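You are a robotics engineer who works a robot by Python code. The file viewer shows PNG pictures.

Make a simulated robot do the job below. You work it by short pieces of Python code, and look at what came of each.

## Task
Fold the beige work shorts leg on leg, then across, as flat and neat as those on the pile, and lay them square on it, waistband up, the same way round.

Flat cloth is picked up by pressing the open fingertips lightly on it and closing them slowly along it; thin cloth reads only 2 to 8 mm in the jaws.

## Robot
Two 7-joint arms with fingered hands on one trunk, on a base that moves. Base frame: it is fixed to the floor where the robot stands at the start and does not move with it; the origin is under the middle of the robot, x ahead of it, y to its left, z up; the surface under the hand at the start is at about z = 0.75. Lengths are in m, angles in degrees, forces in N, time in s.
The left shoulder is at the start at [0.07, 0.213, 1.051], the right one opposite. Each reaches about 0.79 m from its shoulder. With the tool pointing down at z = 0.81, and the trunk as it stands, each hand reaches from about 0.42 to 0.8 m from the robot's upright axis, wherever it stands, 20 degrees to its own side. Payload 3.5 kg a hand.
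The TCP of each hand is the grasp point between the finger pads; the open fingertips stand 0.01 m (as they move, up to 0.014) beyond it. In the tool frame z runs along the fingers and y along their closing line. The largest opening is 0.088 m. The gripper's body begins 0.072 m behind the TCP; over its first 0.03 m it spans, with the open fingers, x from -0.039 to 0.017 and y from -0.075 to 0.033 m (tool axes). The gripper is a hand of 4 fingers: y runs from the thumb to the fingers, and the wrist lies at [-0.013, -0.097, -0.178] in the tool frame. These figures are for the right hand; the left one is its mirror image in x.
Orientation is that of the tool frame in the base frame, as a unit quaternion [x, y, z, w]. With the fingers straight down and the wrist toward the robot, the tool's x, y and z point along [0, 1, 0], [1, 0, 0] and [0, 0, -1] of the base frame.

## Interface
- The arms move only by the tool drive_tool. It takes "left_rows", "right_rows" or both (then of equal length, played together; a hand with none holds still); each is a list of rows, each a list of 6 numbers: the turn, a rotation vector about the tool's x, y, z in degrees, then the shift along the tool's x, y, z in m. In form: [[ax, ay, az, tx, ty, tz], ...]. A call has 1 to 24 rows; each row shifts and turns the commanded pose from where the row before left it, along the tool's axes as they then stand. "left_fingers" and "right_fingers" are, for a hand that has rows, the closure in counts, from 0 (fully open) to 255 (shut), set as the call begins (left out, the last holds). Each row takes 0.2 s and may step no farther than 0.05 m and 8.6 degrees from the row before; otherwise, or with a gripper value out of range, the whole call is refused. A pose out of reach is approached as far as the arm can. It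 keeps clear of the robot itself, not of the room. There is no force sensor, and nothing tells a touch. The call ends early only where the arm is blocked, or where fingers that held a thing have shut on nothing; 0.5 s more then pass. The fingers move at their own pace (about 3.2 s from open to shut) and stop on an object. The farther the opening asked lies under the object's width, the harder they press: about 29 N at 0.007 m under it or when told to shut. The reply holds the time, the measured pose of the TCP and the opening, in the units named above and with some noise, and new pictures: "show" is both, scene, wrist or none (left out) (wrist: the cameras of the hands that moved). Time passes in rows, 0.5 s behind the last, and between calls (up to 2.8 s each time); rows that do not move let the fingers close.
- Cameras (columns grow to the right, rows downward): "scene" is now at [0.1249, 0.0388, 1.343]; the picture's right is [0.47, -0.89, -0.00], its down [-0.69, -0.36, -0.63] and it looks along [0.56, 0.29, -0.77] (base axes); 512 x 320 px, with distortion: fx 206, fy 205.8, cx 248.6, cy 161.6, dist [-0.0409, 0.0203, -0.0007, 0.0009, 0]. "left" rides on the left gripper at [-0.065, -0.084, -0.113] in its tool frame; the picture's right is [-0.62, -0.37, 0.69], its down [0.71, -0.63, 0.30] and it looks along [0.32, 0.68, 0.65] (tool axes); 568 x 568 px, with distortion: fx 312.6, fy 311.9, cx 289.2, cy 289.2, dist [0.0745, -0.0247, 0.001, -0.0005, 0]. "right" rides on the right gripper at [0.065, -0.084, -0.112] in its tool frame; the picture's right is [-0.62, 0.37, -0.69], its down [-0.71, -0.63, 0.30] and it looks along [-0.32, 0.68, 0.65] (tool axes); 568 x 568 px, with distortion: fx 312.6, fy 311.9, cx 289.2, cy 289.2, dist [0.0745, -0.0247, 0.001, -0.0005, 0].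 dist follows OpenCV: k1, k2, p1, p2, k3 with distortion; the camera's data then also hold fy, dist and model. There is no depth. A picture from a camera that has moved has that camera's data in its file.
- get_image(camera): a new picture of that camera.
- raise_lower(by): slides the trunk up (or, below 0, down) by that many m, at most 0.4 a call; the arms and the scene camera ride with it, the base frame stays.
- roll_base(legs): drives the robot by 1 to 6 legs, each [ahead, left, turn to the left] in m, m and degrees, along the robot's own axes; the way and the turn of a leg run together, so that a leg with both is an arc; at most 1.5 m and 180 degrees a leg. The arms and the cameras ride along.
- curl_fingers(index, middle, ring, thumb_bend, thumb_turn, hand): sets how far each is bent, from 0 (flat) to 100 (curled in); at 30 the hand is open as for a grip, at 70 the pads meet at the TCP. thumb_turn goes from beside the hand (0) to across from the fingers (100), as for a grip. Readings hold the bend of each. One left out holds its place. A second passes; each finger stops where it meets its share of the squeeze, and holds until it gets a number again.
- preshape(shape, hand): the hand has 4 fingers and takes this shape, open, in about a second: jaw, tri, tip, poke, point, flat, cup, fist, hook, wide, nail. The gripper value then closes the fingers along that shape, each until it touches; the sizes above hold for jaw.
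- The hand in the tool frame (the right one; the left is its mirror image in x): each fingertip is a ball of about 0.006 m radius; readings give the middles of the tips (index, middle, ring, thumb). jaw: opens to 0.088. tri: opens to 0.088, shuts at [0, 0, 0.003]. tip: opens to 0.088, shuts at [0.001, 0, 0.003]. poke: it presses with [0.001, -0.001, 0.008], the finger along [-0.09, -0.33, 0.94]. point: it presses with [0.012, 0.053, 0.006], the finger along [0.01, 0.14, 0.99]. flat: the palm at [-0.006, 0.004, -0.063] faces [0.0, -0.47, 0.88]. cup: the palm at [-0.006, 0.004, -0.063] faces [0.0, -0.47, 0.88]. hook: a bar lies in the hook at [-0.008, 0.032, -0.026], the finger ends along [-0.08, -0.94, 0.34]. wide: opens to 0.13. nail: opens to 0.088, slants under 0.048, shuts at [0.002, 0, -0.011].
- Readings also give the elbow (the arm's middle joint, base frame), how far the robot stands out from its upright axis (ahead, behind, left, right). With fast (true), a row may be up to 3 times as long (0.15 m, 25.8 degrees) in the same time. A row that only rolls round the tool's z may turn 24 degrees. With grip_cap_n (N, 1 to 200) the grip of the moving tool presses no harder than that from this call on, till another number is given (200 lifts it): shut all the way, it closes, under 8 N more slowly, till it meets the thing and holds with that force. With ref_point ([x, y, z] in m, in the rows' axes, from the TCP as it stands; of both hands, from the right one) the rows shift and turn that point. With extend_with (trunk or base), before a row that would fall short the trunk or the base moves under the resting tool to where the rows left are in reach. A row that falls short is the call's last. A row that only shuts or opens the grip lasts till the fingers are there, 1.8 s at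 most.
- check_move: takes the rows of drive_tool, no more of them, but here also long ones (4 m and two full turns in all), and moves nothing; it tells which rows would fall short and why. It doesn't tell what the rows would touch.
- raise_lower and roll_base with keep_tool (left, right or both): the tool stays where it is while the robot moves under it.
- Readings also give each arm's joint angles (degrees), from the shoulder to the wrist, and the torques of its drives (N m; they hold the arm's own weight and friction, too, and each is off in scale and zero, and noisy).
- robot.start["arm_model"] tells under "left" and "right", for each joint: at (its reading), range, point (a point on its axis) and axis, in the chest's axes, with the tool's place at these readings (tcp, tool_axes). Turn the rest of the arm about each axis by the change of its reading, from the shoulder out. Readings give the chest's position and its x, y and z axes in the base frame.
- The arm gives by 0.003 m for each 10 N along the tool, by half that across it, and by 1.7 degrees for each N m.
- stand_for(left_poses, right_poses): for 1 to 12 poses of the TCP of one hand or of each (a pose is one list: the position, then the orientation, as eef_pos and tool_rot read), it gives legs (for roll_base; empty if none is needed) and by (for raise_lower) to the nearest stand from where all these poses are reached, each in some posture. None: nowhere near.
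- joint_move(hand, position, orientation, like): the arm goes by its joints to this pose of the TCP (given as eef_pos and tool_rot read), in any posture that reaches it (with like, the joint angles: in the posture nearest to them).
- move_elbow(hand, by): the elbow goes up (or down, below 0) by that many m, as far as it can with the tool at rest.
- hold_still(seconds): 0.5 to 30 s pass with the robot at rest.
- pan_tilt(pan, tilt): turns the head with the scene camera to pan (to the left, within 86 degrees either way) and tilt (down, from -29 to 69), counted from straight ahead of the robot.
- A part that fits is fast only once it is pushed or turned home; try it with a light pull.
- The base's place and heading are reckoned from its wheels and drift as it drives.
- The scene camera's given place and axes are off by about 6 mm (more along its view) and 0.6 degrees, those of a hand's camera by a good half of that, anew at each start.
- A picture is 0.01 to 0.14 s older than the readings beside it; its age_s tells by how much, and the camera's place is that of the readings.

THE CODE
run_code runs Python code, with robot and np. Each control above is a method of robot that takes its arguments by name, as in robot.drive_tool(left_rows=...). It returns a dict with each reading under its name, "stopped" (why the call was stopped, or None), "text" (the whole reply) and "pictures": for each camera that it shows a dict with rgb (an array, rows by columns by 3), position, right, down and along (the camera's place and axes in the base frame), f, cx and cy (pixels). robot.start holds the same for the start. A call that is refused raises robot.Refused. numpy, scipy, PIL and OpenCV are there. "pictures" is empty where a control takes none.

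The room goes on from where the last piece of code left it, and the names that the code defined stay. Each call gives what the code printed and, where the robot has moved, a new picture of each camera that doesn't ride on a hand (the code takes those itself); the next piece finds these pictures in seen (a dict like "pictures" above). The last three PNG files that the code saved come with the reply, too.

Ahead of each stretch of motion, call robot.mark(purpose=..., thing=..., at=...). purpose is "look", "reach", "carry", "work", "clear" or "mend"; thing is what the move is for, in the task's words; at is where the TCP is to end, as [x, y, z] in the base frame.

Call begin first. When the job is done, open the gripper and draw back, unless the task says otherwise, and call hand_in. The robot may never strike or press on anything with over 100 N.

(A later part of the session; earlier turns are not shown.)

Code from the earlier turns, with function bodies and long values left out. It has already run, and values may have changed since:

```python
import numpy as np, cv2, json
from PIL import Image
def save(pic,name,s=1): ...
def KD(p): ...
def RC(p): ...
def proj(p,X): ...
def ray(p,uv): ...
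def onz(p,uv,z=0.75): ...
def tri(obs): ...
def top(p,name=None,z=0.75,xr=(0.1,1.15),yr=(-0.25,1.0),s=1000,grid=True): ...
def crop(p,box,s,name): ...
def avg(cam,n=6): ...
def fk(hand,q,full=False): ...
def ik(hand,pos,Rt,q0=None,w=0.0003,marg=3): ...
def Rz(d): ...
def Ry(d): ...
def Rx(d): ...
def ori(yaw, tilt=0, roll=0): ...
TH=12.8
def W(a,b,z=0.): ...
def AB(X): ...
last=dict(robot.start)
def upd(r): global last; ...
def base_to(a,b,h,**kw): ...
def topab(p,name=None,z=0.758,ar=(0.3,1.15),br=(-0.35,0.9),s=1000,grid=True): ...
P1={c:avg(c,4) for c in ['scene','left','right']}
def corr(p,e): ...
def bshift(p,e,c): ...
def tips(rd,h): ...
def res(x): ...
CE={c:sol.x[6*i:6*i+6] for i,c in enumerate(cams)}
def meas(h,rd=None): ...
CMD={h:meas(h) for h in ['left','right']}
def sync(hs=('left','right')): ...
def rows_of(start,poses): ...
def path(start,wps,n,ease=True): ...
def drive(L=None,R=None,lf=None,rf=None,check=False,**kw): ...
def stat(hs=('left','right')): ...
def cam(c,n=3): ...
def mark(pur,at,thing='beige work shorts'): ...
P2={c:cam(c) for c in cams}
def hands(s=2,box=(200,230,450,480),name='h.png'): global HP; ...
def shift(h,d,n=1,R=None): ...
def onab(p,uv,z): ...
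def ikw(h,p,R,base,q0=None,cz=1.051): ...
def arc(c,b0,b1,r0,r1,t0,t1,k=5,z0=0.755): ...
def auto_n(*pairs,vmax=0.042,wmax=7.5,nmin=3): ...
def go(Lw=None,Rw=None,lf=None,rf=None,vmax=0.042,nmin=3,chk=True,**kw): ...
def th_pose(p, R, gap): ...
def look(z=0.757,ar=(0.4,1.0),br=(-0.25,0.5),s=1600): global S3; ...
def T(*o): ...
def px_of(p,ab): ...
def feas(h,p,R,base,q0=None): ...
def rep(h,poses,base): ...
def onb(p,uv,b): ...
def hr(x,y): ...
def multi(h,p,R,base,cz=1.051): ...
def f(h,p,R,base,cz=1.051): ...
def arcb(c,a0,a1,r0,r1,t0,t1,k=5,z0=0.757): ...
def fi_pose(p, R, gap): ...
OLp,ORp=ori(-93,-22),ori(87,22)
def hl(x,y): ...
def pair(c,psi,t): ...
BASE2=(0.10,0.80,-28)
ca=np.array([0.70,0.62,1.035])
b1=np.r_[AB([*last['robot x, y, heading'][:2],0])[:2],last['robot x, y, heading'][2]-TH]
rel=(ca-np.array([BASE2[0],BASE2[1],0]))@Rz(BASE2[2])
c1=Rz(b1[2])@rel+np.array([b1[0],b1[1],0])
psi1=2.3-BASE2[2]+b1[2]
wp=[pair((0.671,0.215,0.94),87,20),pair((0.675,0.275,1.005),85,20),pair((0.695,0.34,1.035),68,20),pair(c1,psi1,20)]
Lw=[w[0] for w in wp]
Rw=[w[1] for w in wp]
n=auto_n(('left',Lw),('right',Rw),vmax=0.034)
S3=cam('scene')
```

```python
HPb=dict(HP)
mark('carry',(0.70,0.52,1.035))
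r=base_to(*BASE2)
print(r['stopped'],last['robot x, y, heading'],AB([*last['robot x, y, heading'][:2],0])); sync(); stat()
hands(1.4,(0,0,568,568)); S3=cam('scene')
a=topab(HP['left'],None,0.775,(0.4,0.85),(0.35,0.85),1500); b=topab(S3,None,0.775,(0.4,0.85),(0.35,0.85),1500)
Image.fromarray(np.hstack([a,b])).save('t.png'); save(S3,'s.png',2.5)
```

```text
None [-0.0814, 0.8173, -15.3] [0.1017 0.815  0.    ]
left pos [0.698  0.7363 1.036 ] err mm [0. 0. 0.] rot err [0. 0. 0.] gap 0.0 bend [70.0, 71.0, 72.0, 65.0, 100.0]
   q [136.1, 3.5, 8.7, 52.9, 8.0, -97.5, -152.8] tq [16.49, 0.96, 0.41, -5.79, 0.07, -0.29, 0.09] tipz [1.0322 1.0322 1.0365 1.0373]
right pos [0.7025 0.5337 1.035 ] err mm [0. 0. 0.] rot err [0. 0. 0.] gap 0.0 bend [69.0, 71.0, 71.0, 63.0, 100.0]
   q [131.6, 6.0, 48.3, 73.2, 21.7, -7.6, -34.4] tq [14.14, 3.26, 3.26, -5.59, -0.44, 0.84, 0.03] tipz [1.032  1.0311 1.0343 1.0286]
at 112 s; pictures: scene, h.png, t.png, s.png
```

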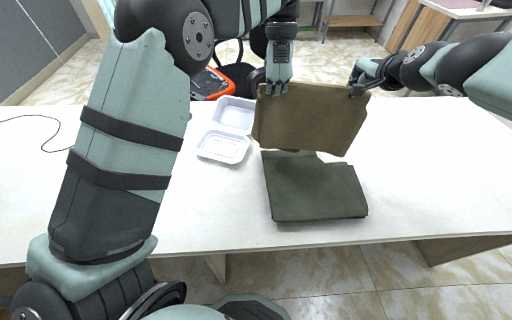

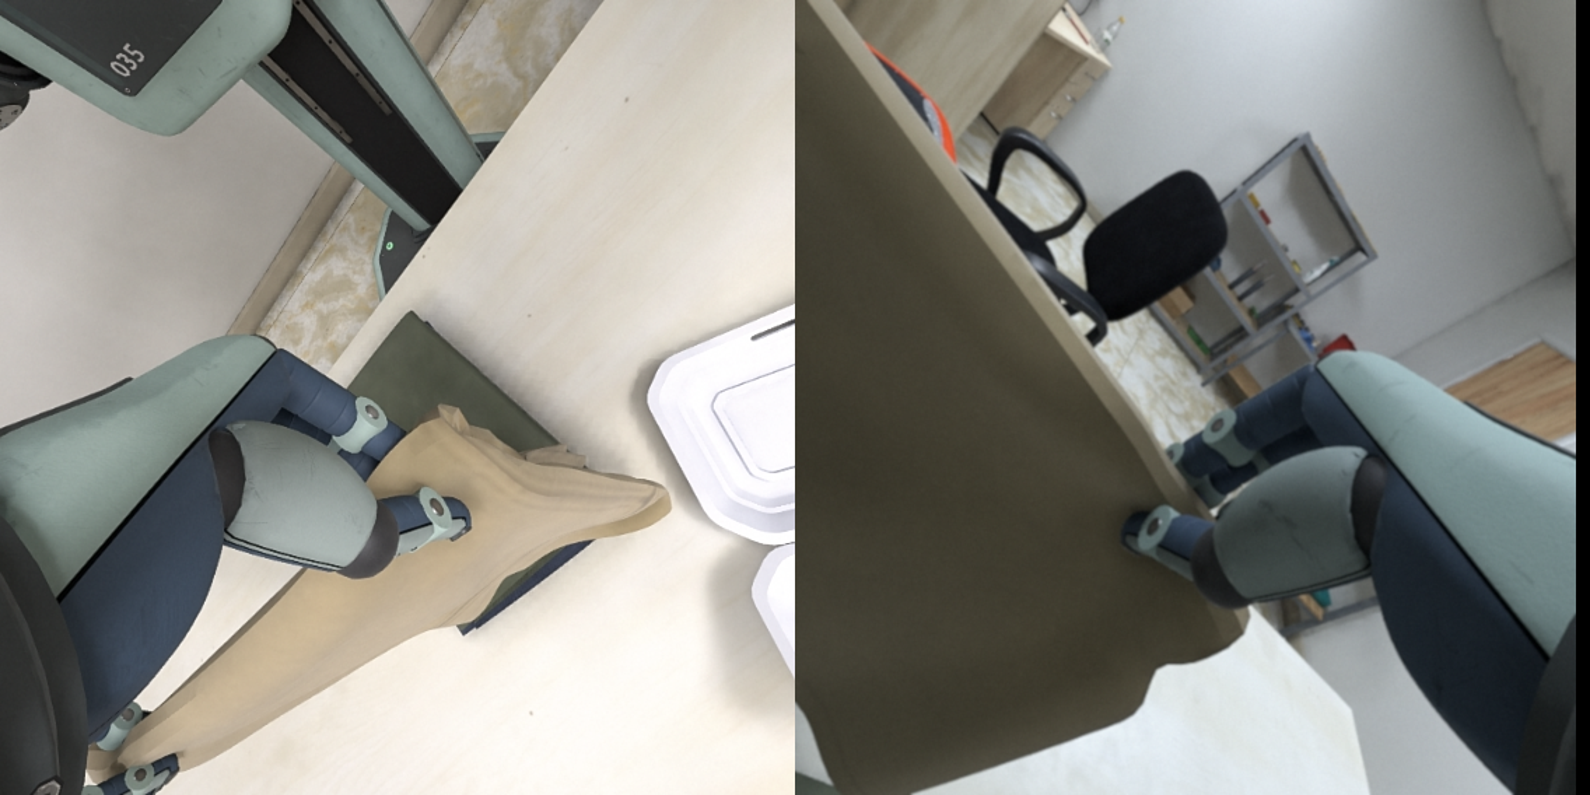

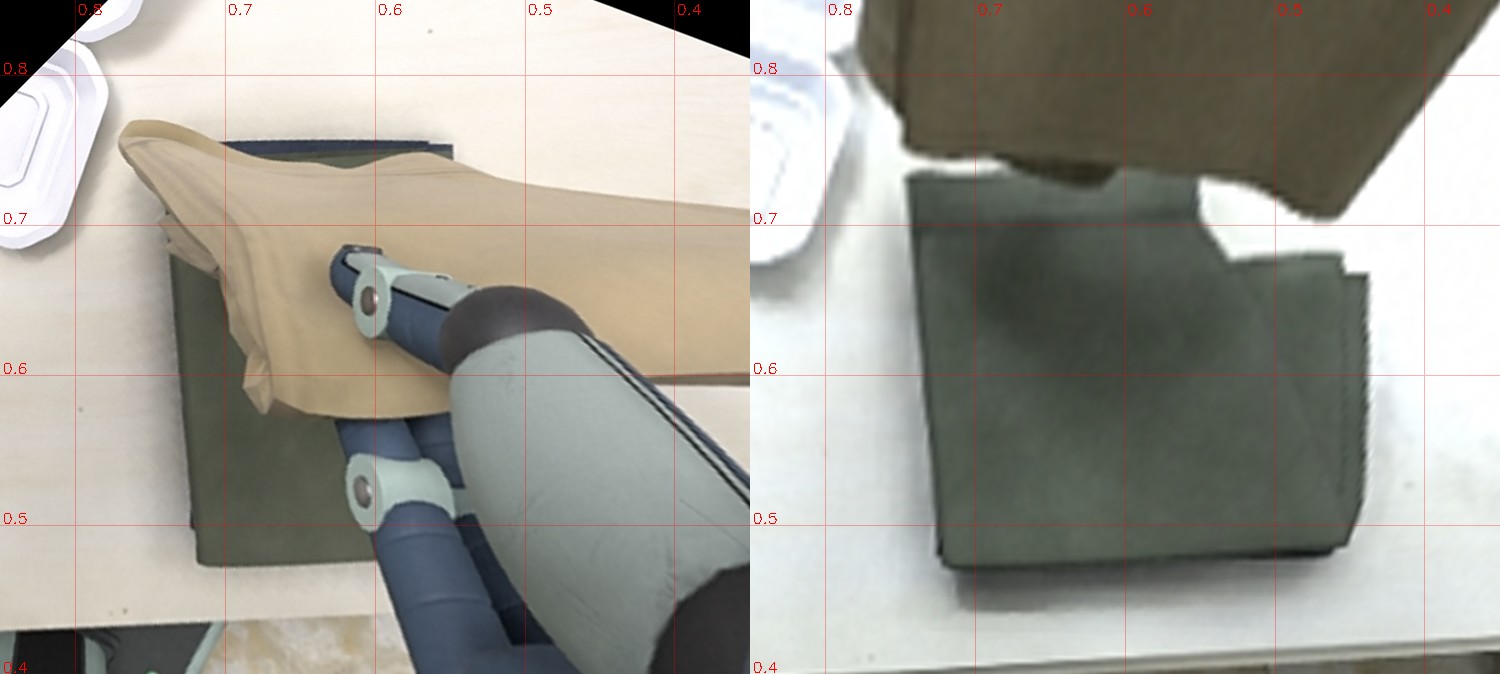

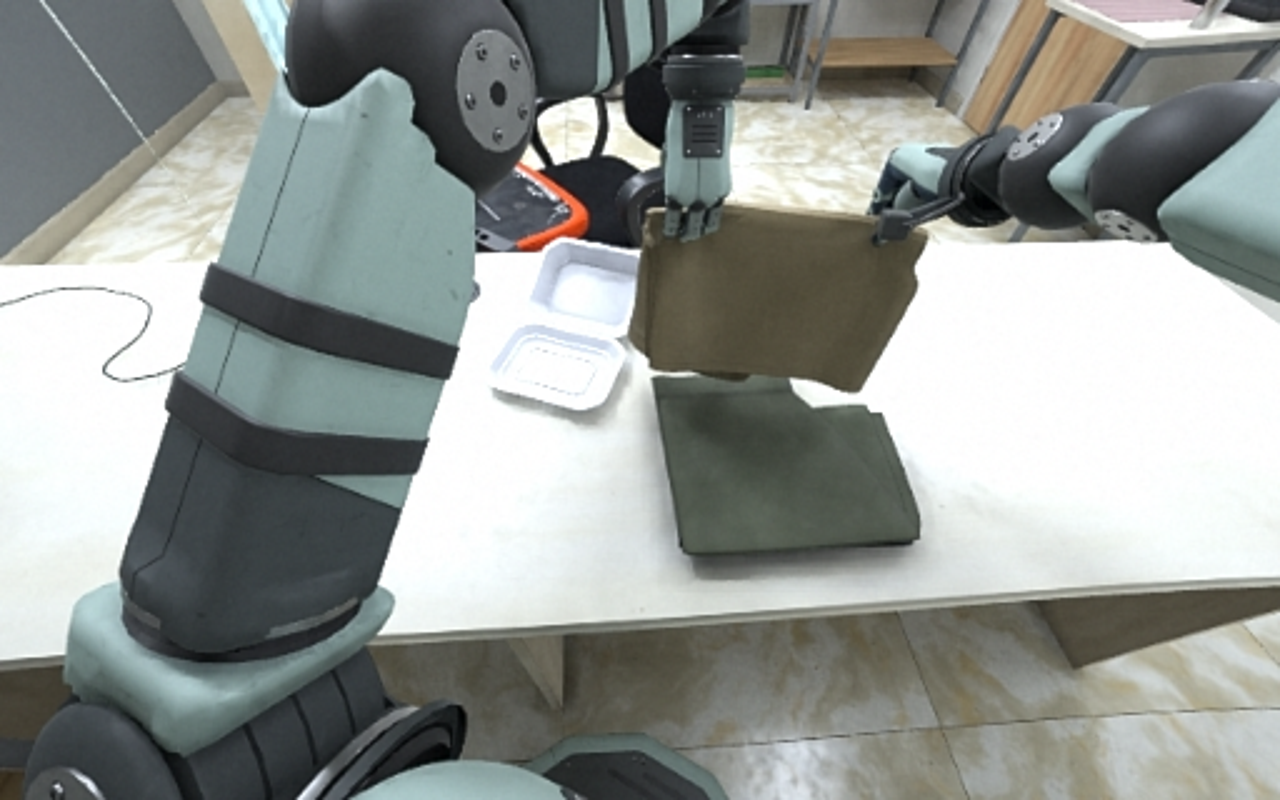

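```python
def sc(x,y): return ((x+.5)/2.5-.5,(y+.5)/2.5-.5)
print(AB(HP['left']['position']))
print('waist left',T((HP['left'],hl(662,488)),(S3,sc(630,338))))
print('inner hem',T((HP['left'],hl(587,463)),(S3,sc(651,368))))
print('outer hem',T((HP['right'],hr(860,795)),(S3,sc(852,391))))
print('pile near-left',T((HP['left'],hl(413,311)),(S3,sc(683,552))))
for z in [0.80,0.82,0.84]: print(z,onab(HP['left'],[hl(668,505),hl(480,620)],z).round(3).tolist(),onab(S3,[sc(745,379)],z).round(3).tolist())
PSI=2.6
def lay(th,R=0.222,tip=(0.735,0.607),z0=0.79):
    d=R*np.cos(np.radians(th)); return (tip[0]-d*np.cos(np.radians(3.3)),tip[1]-d*np.sin(np.radians(3.3)),z0+R*np.sin(np.radians(th)))
wp=[pair(lay(t),PSI,20) for t in [76,60,45,30,15,0]]
Lw=[w[0] for w in wp]; Rw=[w[1] for w in wp]
print([w[0].round(3).tolist() for w in Lw])
r=drive(path(CMD['left'],Lw,20),path(CMD['right'],Rw,20),check=True)
```

```text
[0.7375 0.803  1.1726]
waist left (array([0.7517, 0.7755, 0.8336]), array([0.001, 0.001]))
inner hem (array([0.7105, 0.7489, 0.8183]), array([0.0003, 0.0003]))
outer hem (array([0.6758, 0.4871, 0.81  ]), array([0.0005, 0.0005]))
pile near-left (array([0.4751, 0.7196, 0.7712]), array([0.0014, 0.0014]))
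0.8 [[0.764, 0.766, 0.8], [0.751, 0.587, 0.8]] [[0.706, 0.621, 0.8]]
0.82 [[0.762, 0.768, 0.82], [0.751, 0.599, 0.82]] [[0.689, 0.628, 0.82]]
0.84 [[0.761, 0.77, 0.84], [0.75, 0.61, 0.84]] [[0.671, 0.634, 0.84]]
[[0.678, 0.705, 1.005], [0.621, 0.702, 0.982], [0.575, 0.699, 0.947], [0.54, 0.697, 0.901], [0.518, 0.696, 0.847], [0.51, 0.695, 0.79]]
every row is in reach
left fingertips at the last pose, as now bent (base frame): [[0.342, 0.796, 0.786], [0.348, 0.782, 0.785], [0.352, 0.77, 0.79], [0.357, 0.797, 0.791]]
right fingertips at the last pose, as now bent (base frame): [[0.397, 0.602, 0.787], [0.4, 0.588, 0.785], [0.402, 0.572, 0.789], [0.383, 0.593, 0.783]]
at 113 s; pictures: scene
```

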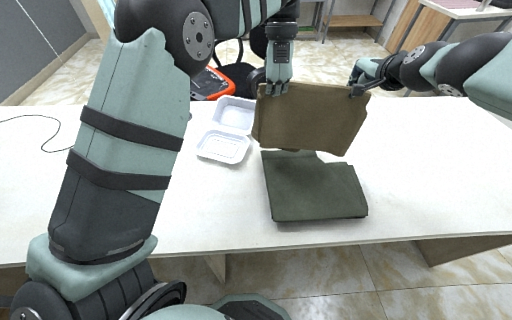

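```python
def cc(a,z): return (a+0.002,0.594+(a-0.51)*0.028,z)
wp=[pair(cc(a,z),PSI,20) for a,z in [(0.706,1.015),(0.700,0.997),(0.670,0.984),(0.625,0.965),(0.582,0.935),(0.548,0.892)]]
Lw=[w[0] for w in wp]; Rw=[w[1] for w in wp]
mark('carry',(0.515,0.493,0.792))
r=go(Lw,Rw,vmax=0.022)
stat(); hands(1.4,(0,0,568,568)); S3=cam('scene'); crop(S3,(200,90,420,250),5,'s.png')
a=topab(HP['left'],None,0.785,(0.4,0.85),(0.35,0.85),1500); b=topab(S3,None,0.785,(0.4,0.85),(0.35,0.85),1500)
Image.fromarray(np.hstack([a,b])).save('t.png')
```

```text
left pos [0.5459 0.6949 0.8917] err mm [-1.2 -1.3 -0.3] rot err [ 0.1 -0.1 -0. ] gap 0.0 bend [70.0, 71.0, 72.0, 65.0, 100.0]
   q [142.4, 4.8, 25.6, 100.1, 10.8, -57.0, -137.7] tq [13.11, 1.51, 1.28, -3.61, 0.29, -0.36, 0.17] tipz [0.8879 0.8879 0.8921 0.893 ]
right pos [0.5516 0.4934 0.892 ] err mm [-1.3 -0.5 -0. ] rot err [ 0.2 -0.2  0.1] gap 0.0 bend [69.0, 71.0, 71.0, 63.0, 100.0]
   q [131.3, 30.3, 36.8, 117.2, 9.6, 23.5, -45.8] tq [11.85, 0.57, 4.43, -3.31, -0.34, 1.1, -0.07] tipz [0.8891 0.8881 0.8912 0.8856]
at 118 s; pictures: scene, h.png, s.png, t.png
```

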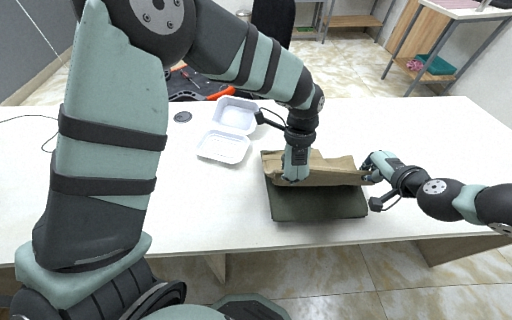

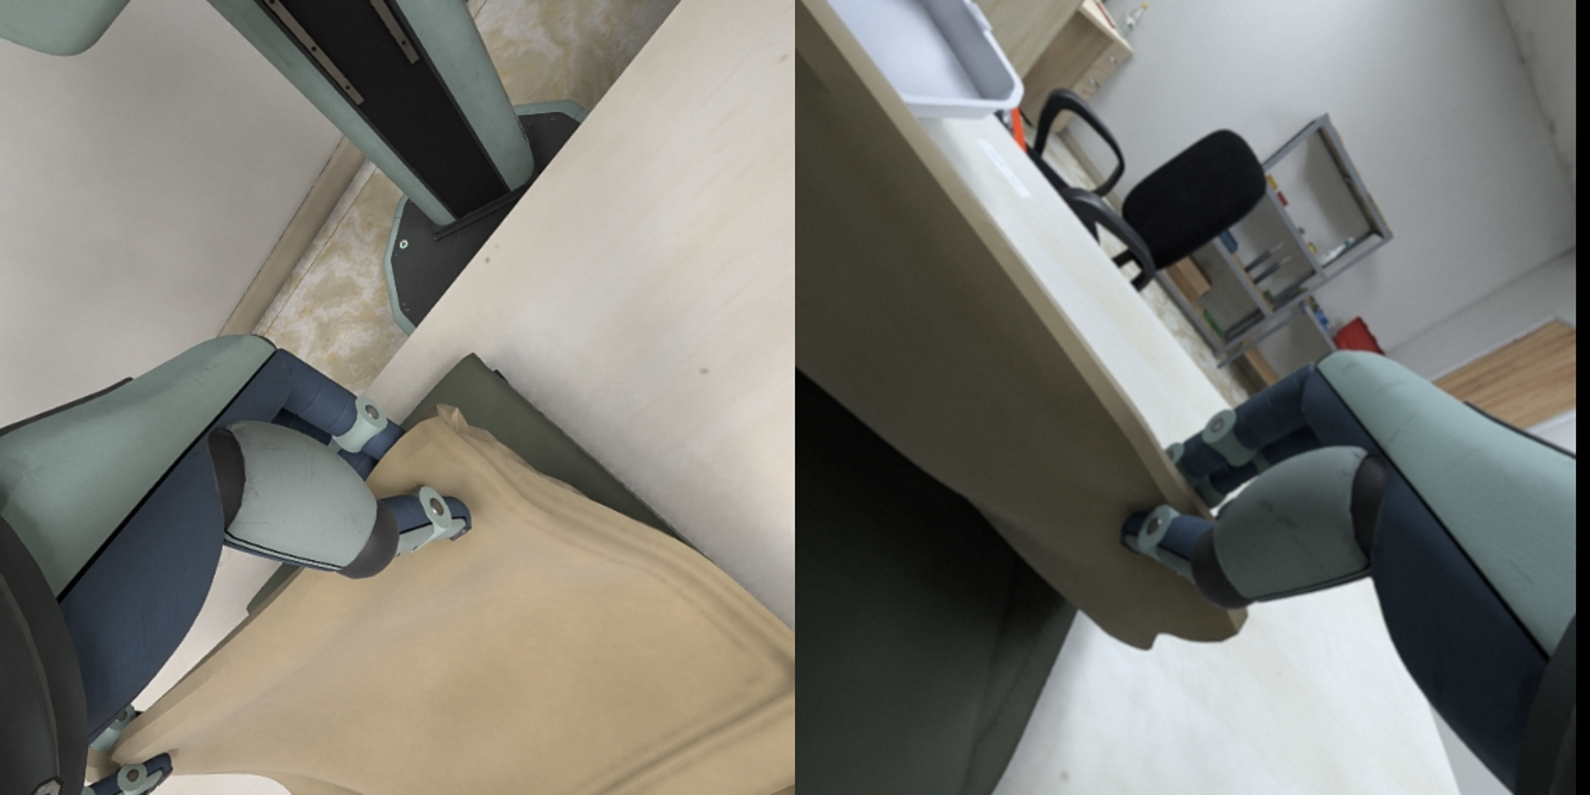

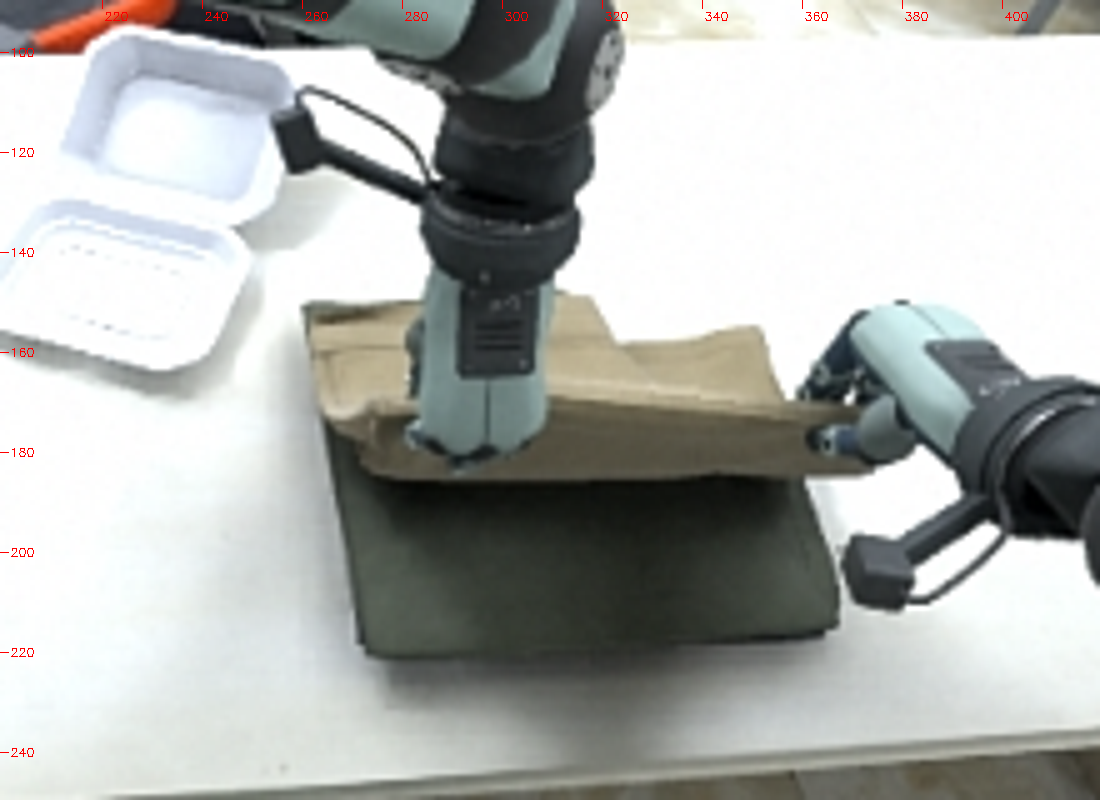

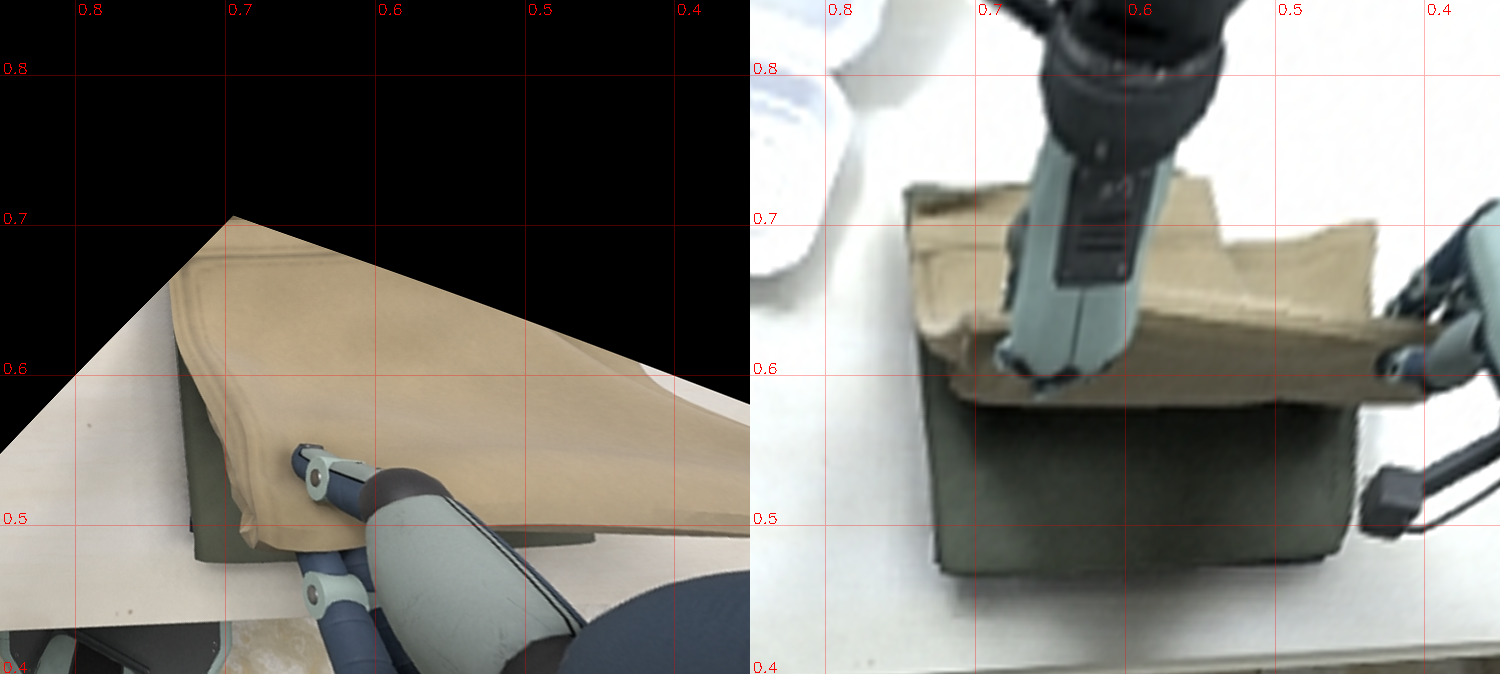

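```python
wp=[pair(cc(a,z),PSI,20) for a,z in [(0.522,0.845),(0.509,0.812),(0.505,0.7935)]]
Lw=[w[0] for w in wp]; Rw=[w[1] for w in wp]
r=go(Lw,Rw,vmax=0.02)
def views(z=0.785):
    global S3
    hands(1.4,(0,0,568,568)); S3=cam('scene',4); crop(S3,(230,120,400,250),7,'s.png')
    a=topab(HP['left'],None,z,(0.4,0.85),(0.35,0.85),1100); b=topab(S3,None,z,(0.4,0.85),(0.35,0.85),1100); c=topab(HP['right'],None,z,(0.4,0.85),(0.35,0.85),1100)
    Image.fromarray(np.hstack([a,b,c])).save('t.png')
stat(); views()
```

```text
left pos [0.5013 0.6927 0.7983] err mm [-2.8 -2.3  4.8] rot err [ 0.1 -0.6 -0.1] gap 0.0 bend [69.0, 71.0, 72.0, 65.0, 100.0]
   q [132.7, 0.8, 26.2, 107.5, 8.9, -39.0, -134.5] tq [9.13, 1.05, -0.24, -0.81, 0.86, -0.04, 0.16] tipz [0.7932 0.7945 0.7997 0.7997]
right pos [0.5079 0.4924 0.7993] err mm [-2.  -0.2  5.8] rot err [ 0.4 -0.6  0. ] gap 0.0 bend [69.0, 70.0, 71.0, 63.0, 100.0]
   q [117.0, 35.1, 30.5, 121.4, -6.8, 35.8, -63.9] tq [8.2, -0.5, 1.55, -0.86, 0.63, 0.18, -0.04] tipz [0.7964 0.7951 0.7985 0.7928]
at 123 s; pictures: scene, h.png, s.png, t.png
```

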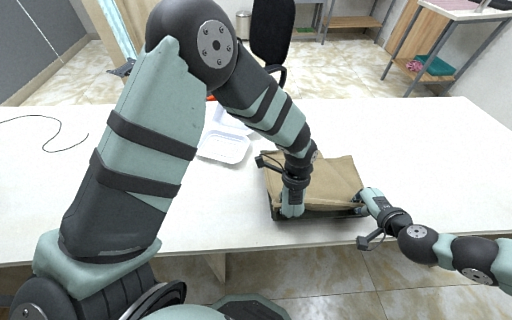

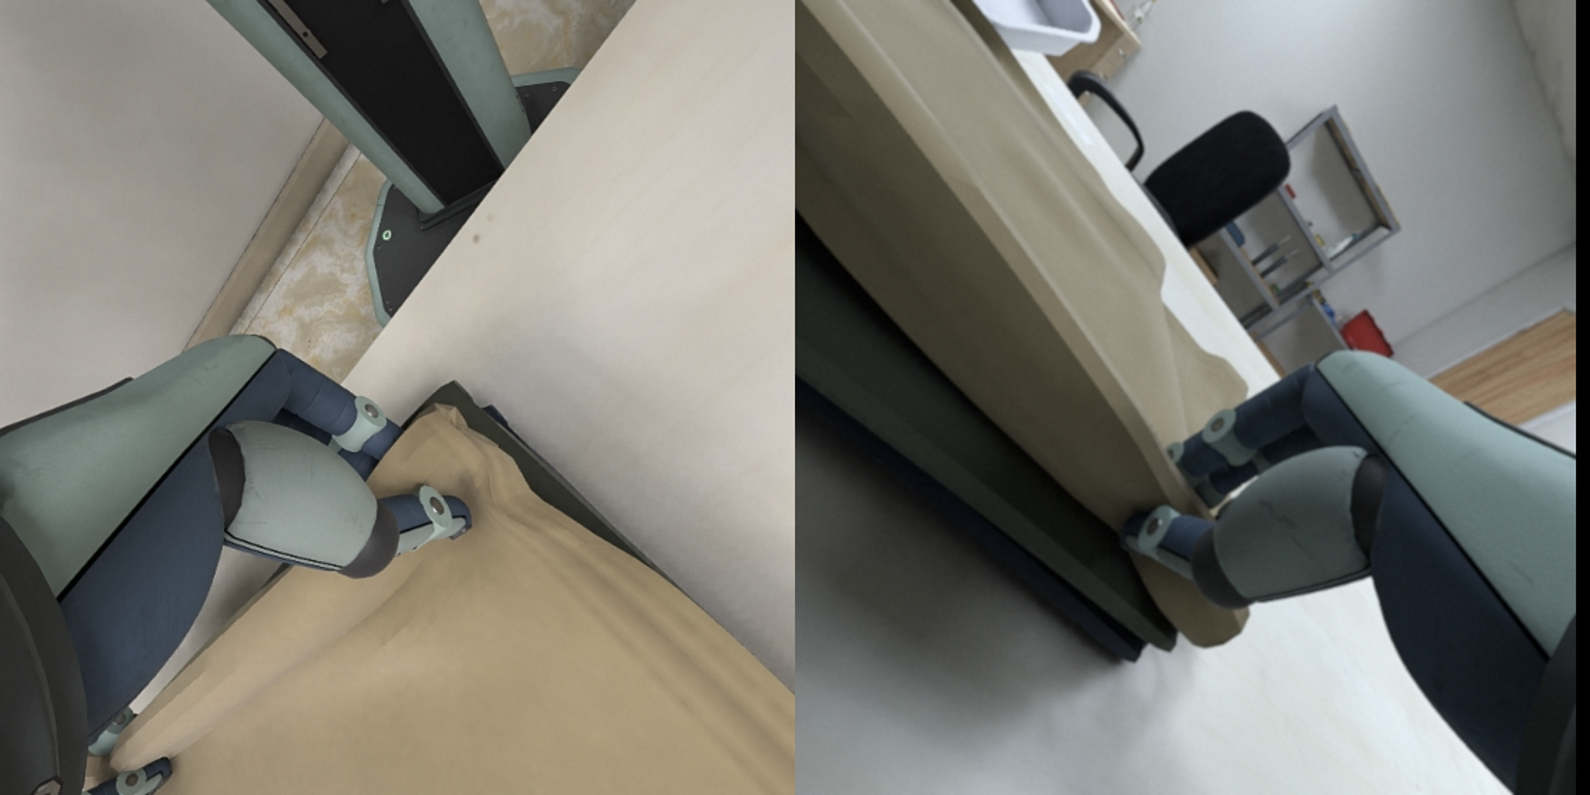

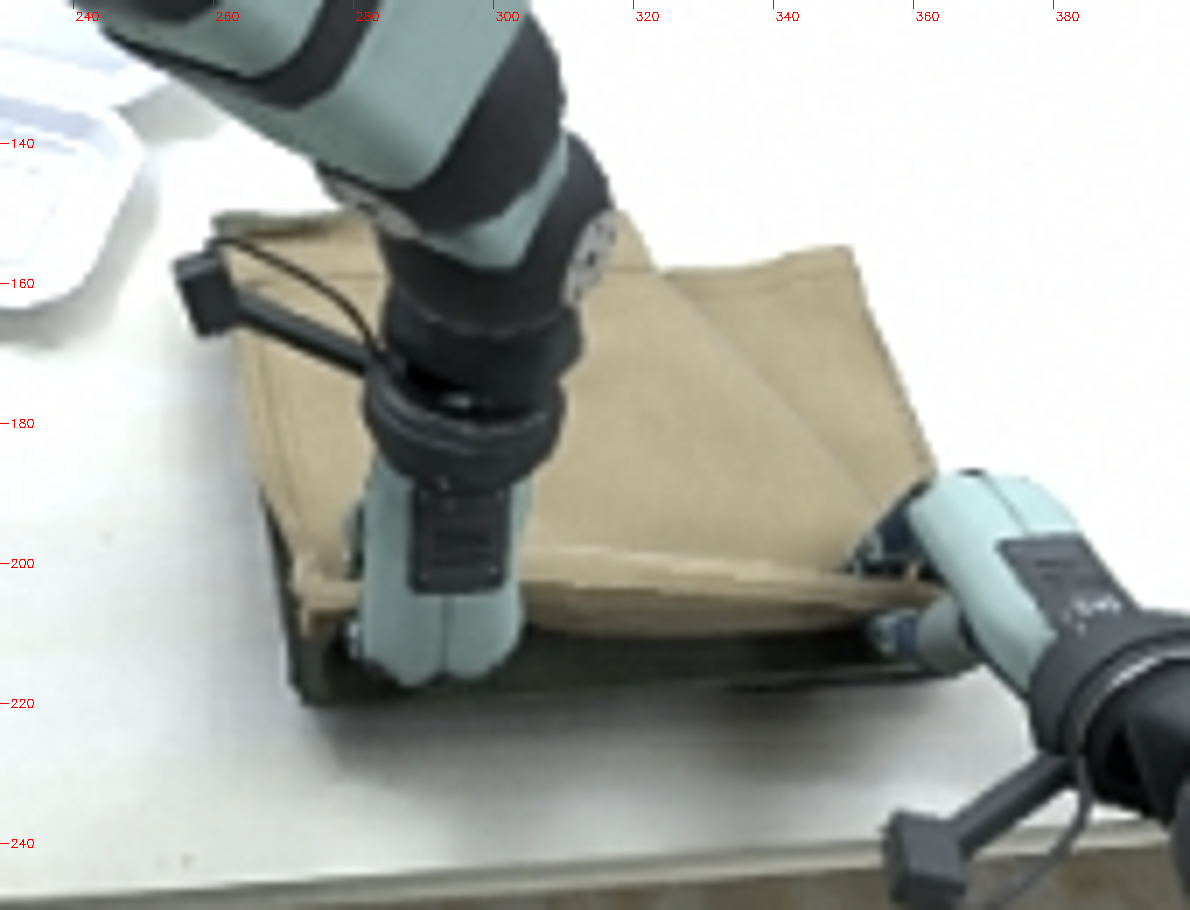

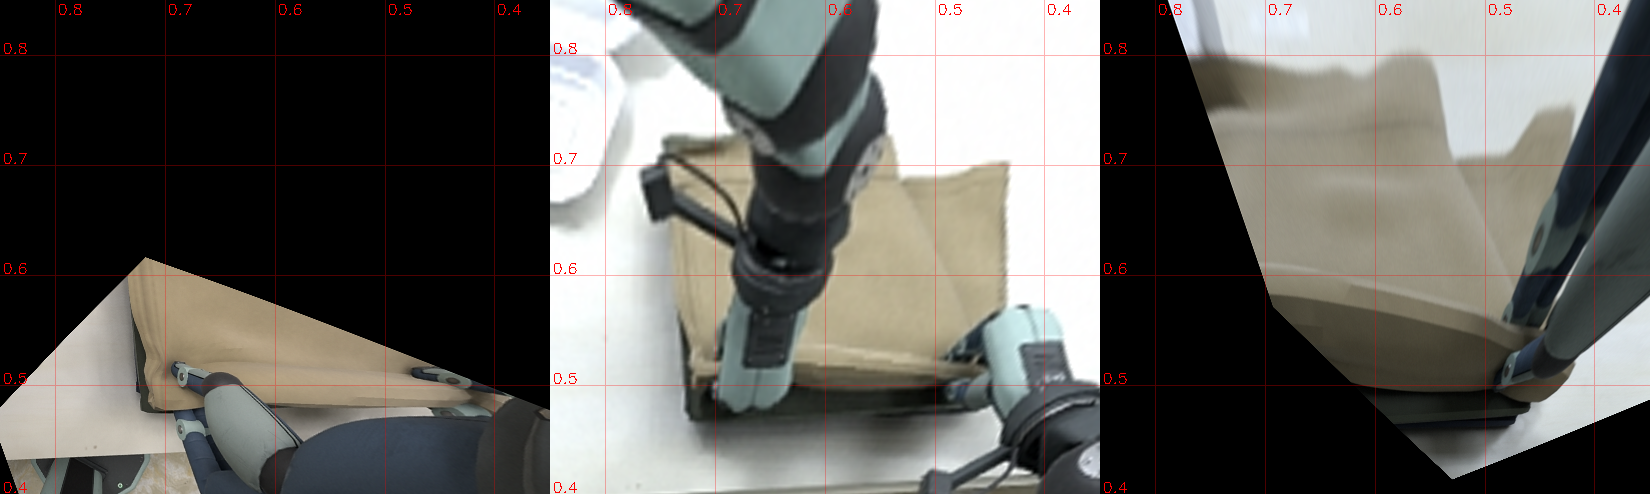

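```python
mark('clear',(0.47,0.493,0.815))
Lp=path(CMD['left'],[(CMD['left'][0]+np.array([-0.002,0,0.016]),CMD['left'][1])],5,ease=False)
Rp=path(CMD['right'],[(CMD['right'][0]+np.array([-0.002,0,0.016]),CMD['right'][1])],5,ease=False)
r=drive(Lp,Rp,lf=125,rf=125)
wp=[pair(cc(0.49,0.812),PSI,8),pair(cc(0.472,0.816),PSI,-4)]
r=go([w[0] for w in wp],[w[1] for w in wp],vmax=0.02)
stat(); views(0.80)
```

```text
left pos [0.4715 0.6938 0.8151] err mm [ 0.4 -0.4 -0.9] rot err [ 0.1 -0.2 -0. ] gap 0.0254 bend [58.0, 57.0, 60.0, 58.0, 100.0]
   q [124.4, 11.1, 29.1, 99.1, 1.4, -60.7, -133.1] tq [14.24, 0.49, 3.14, -2.4, -0.5, -0.18, 0.04] tipz [0.8122 0.8122 0.8163 0.8112]
right pos [0.4771 0.4919 0.8162] err mm [0.3 0.2 0.2] rot err [ 0.4 -0.1 -0.4] gap 0.0452 bend [50.0, 50.0, 50.0, 50.0, 100.0]
   q [131.1, 24.3, 33.3, 118.0, 22.0, 8.9, -36.6] tq [10.64, -0.88, 3.57, -2.01, -0.63, 0.5, 0.09] tipz [0.8115 0.8116 0.8144 0.8158]
at 127 s; pictures: scene, h.png, s.png, t.png
```

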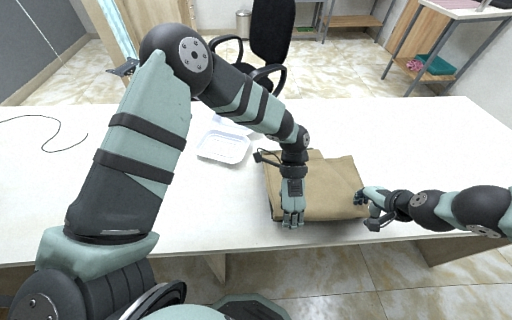

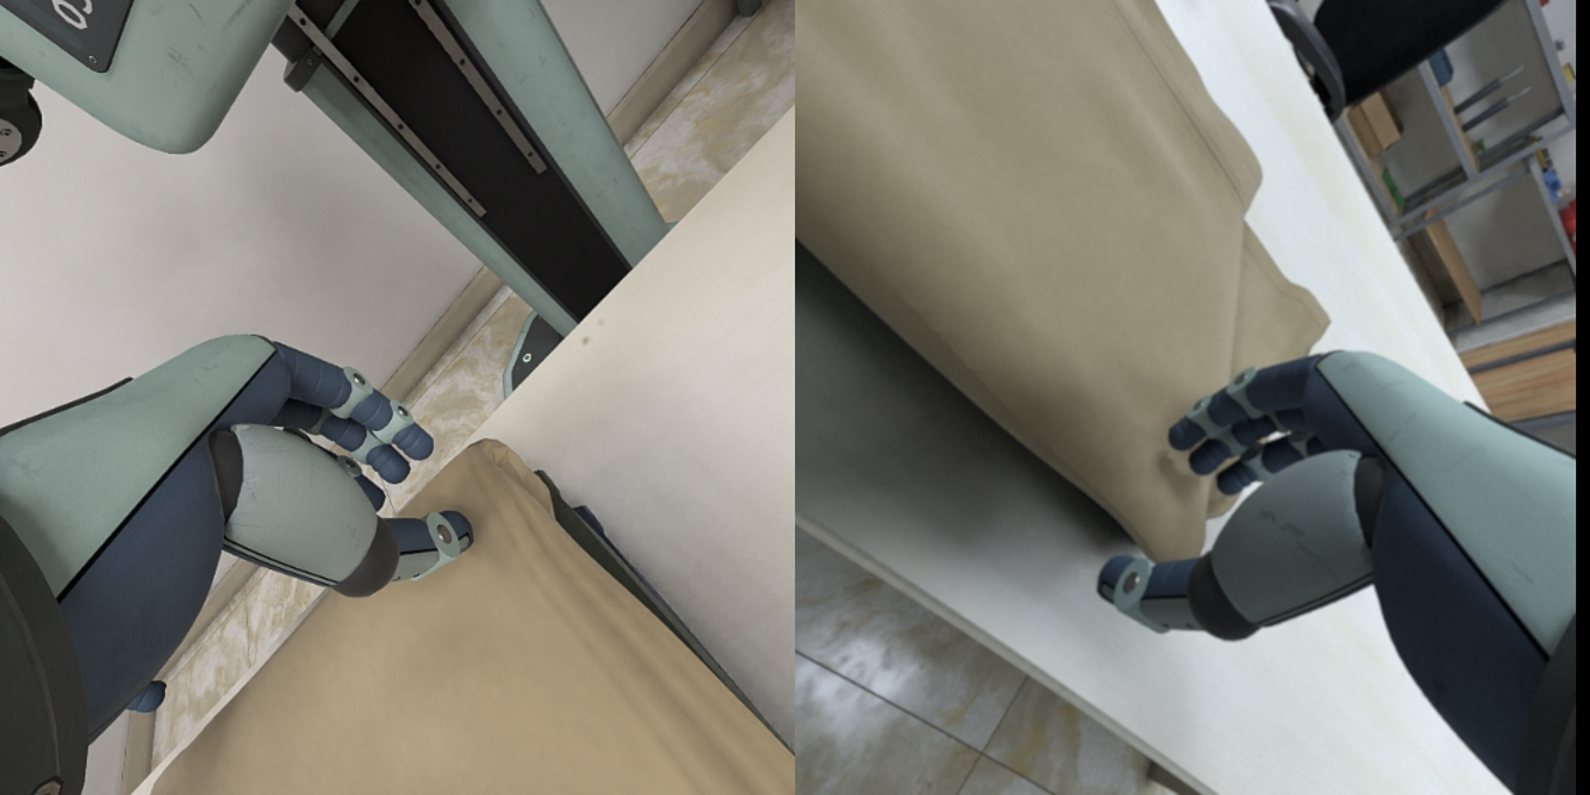

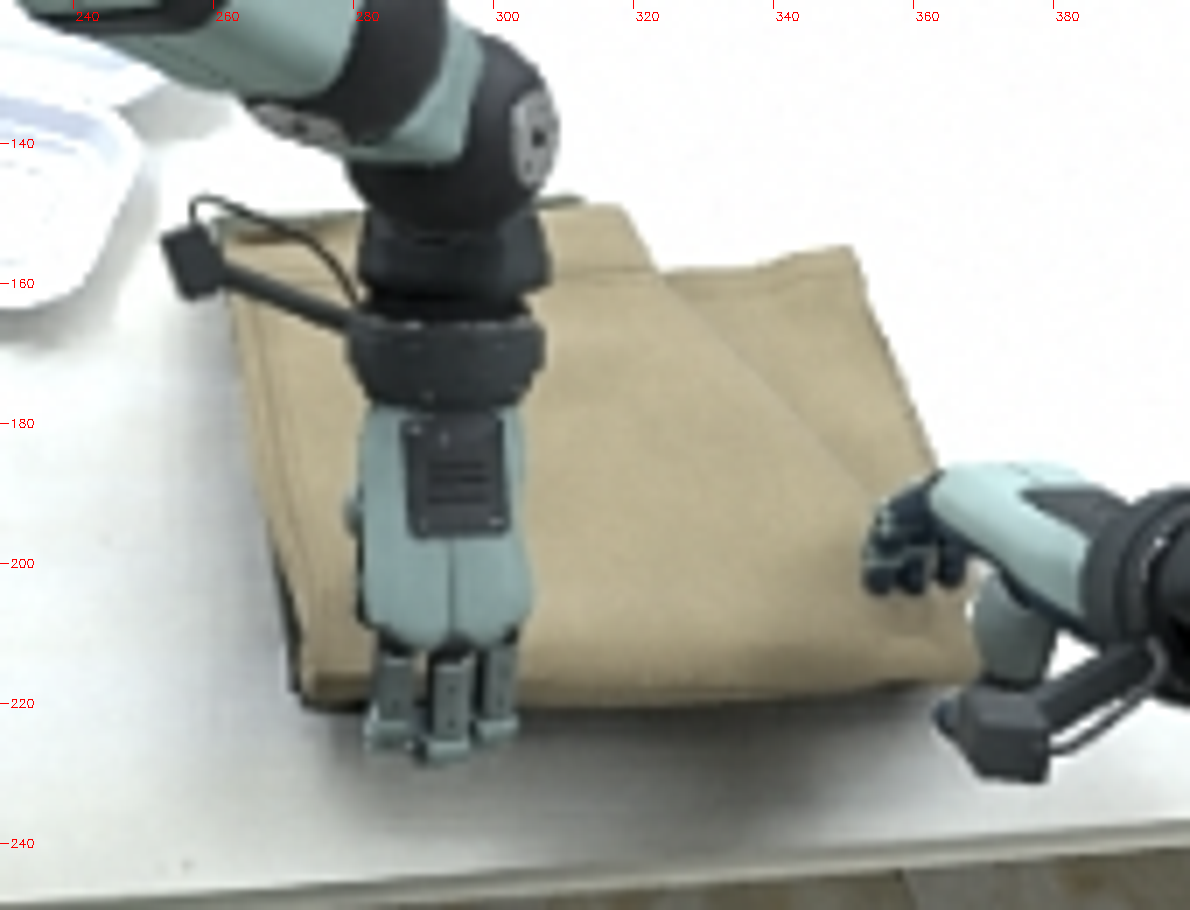

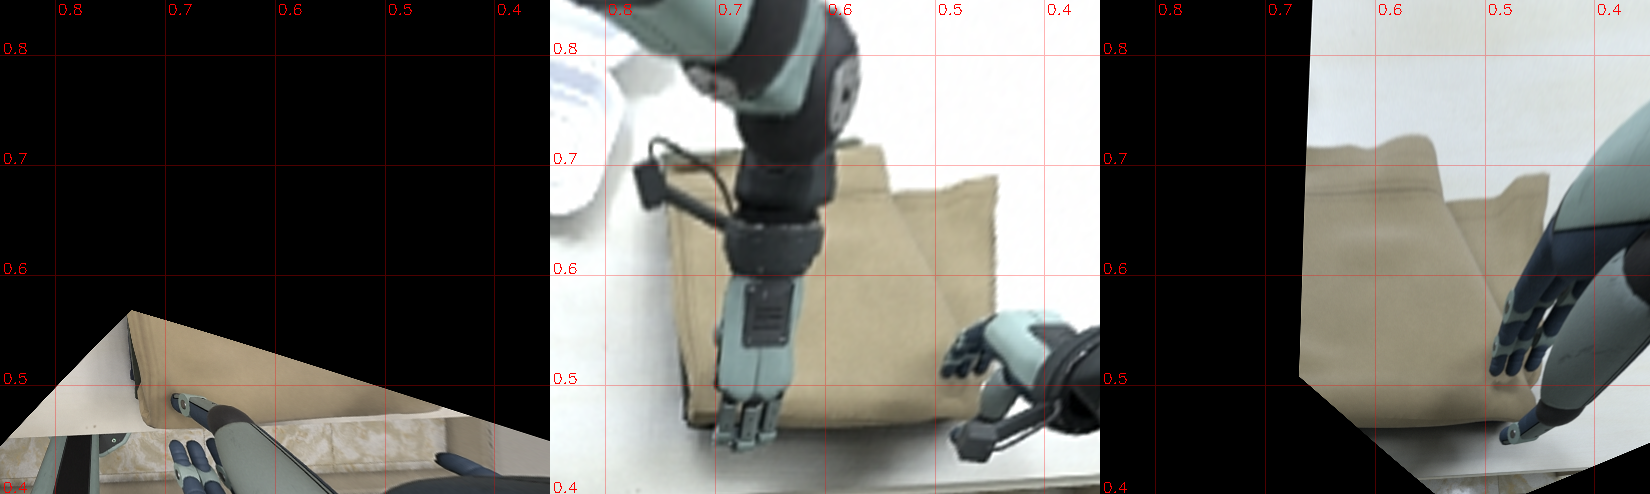

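```python
Lw=[(CMD['left'][0]+np.array([-0.003,0.002,0.04]),CMD['left'][1]),((0.50,0.78,0.92),ori(-140,0)),((0.53,0.88,0.95),ori(-100,0))]
Rw=[(CMD['right'][0]+np.array([-0.003,-0.002,0.04]),CMD['right'][1]),((0.465,0.44,0.90),ori(15,-4)),((0.47,0.39,0.93),ori(32,-4))]
mark('clear',Rw[-1][0])
r=go(Lw,Rw,lf=0,rf=0)
stat(); views(0.797)
```

```text
left pos [0.5298 0.8798 0.9495] err mm [-0.2 -0.2 -0.5] rot err [0.  0.2 0.1] gap 0.0817 bend [31.0, 30.0, 30.0, 34.0, 97.0]
   q [170.7, 79.0, 34.9, 127.8, 63.4, -38.4, -100.8] tq [6.34, -8.91, 5.18, -2.16, -0.75, -0.07, 0.02] tipz [0.9464 0.9458 0.9493 0.949 ]
right pos [0.4704 0.3895 0.93  ] err mm [ 0.4 -0.5  0. ] rot err [-0.   0.1 -0.1] gap 0.0823 bend [31.0, 30.0, 30.0, 34.0, 97.0]
   q [142.8, 35.3, 26.2, 96.7, 17.0, -36.7, -76.3] tq [11.1, -3.43, 4.26, -4.0, -0.85, 0.01, 0.02] tipz [0.9231 0.9229 0.9261 0.9326]
at 133 s; pictures: scene, h.png, s.png, t.png
```

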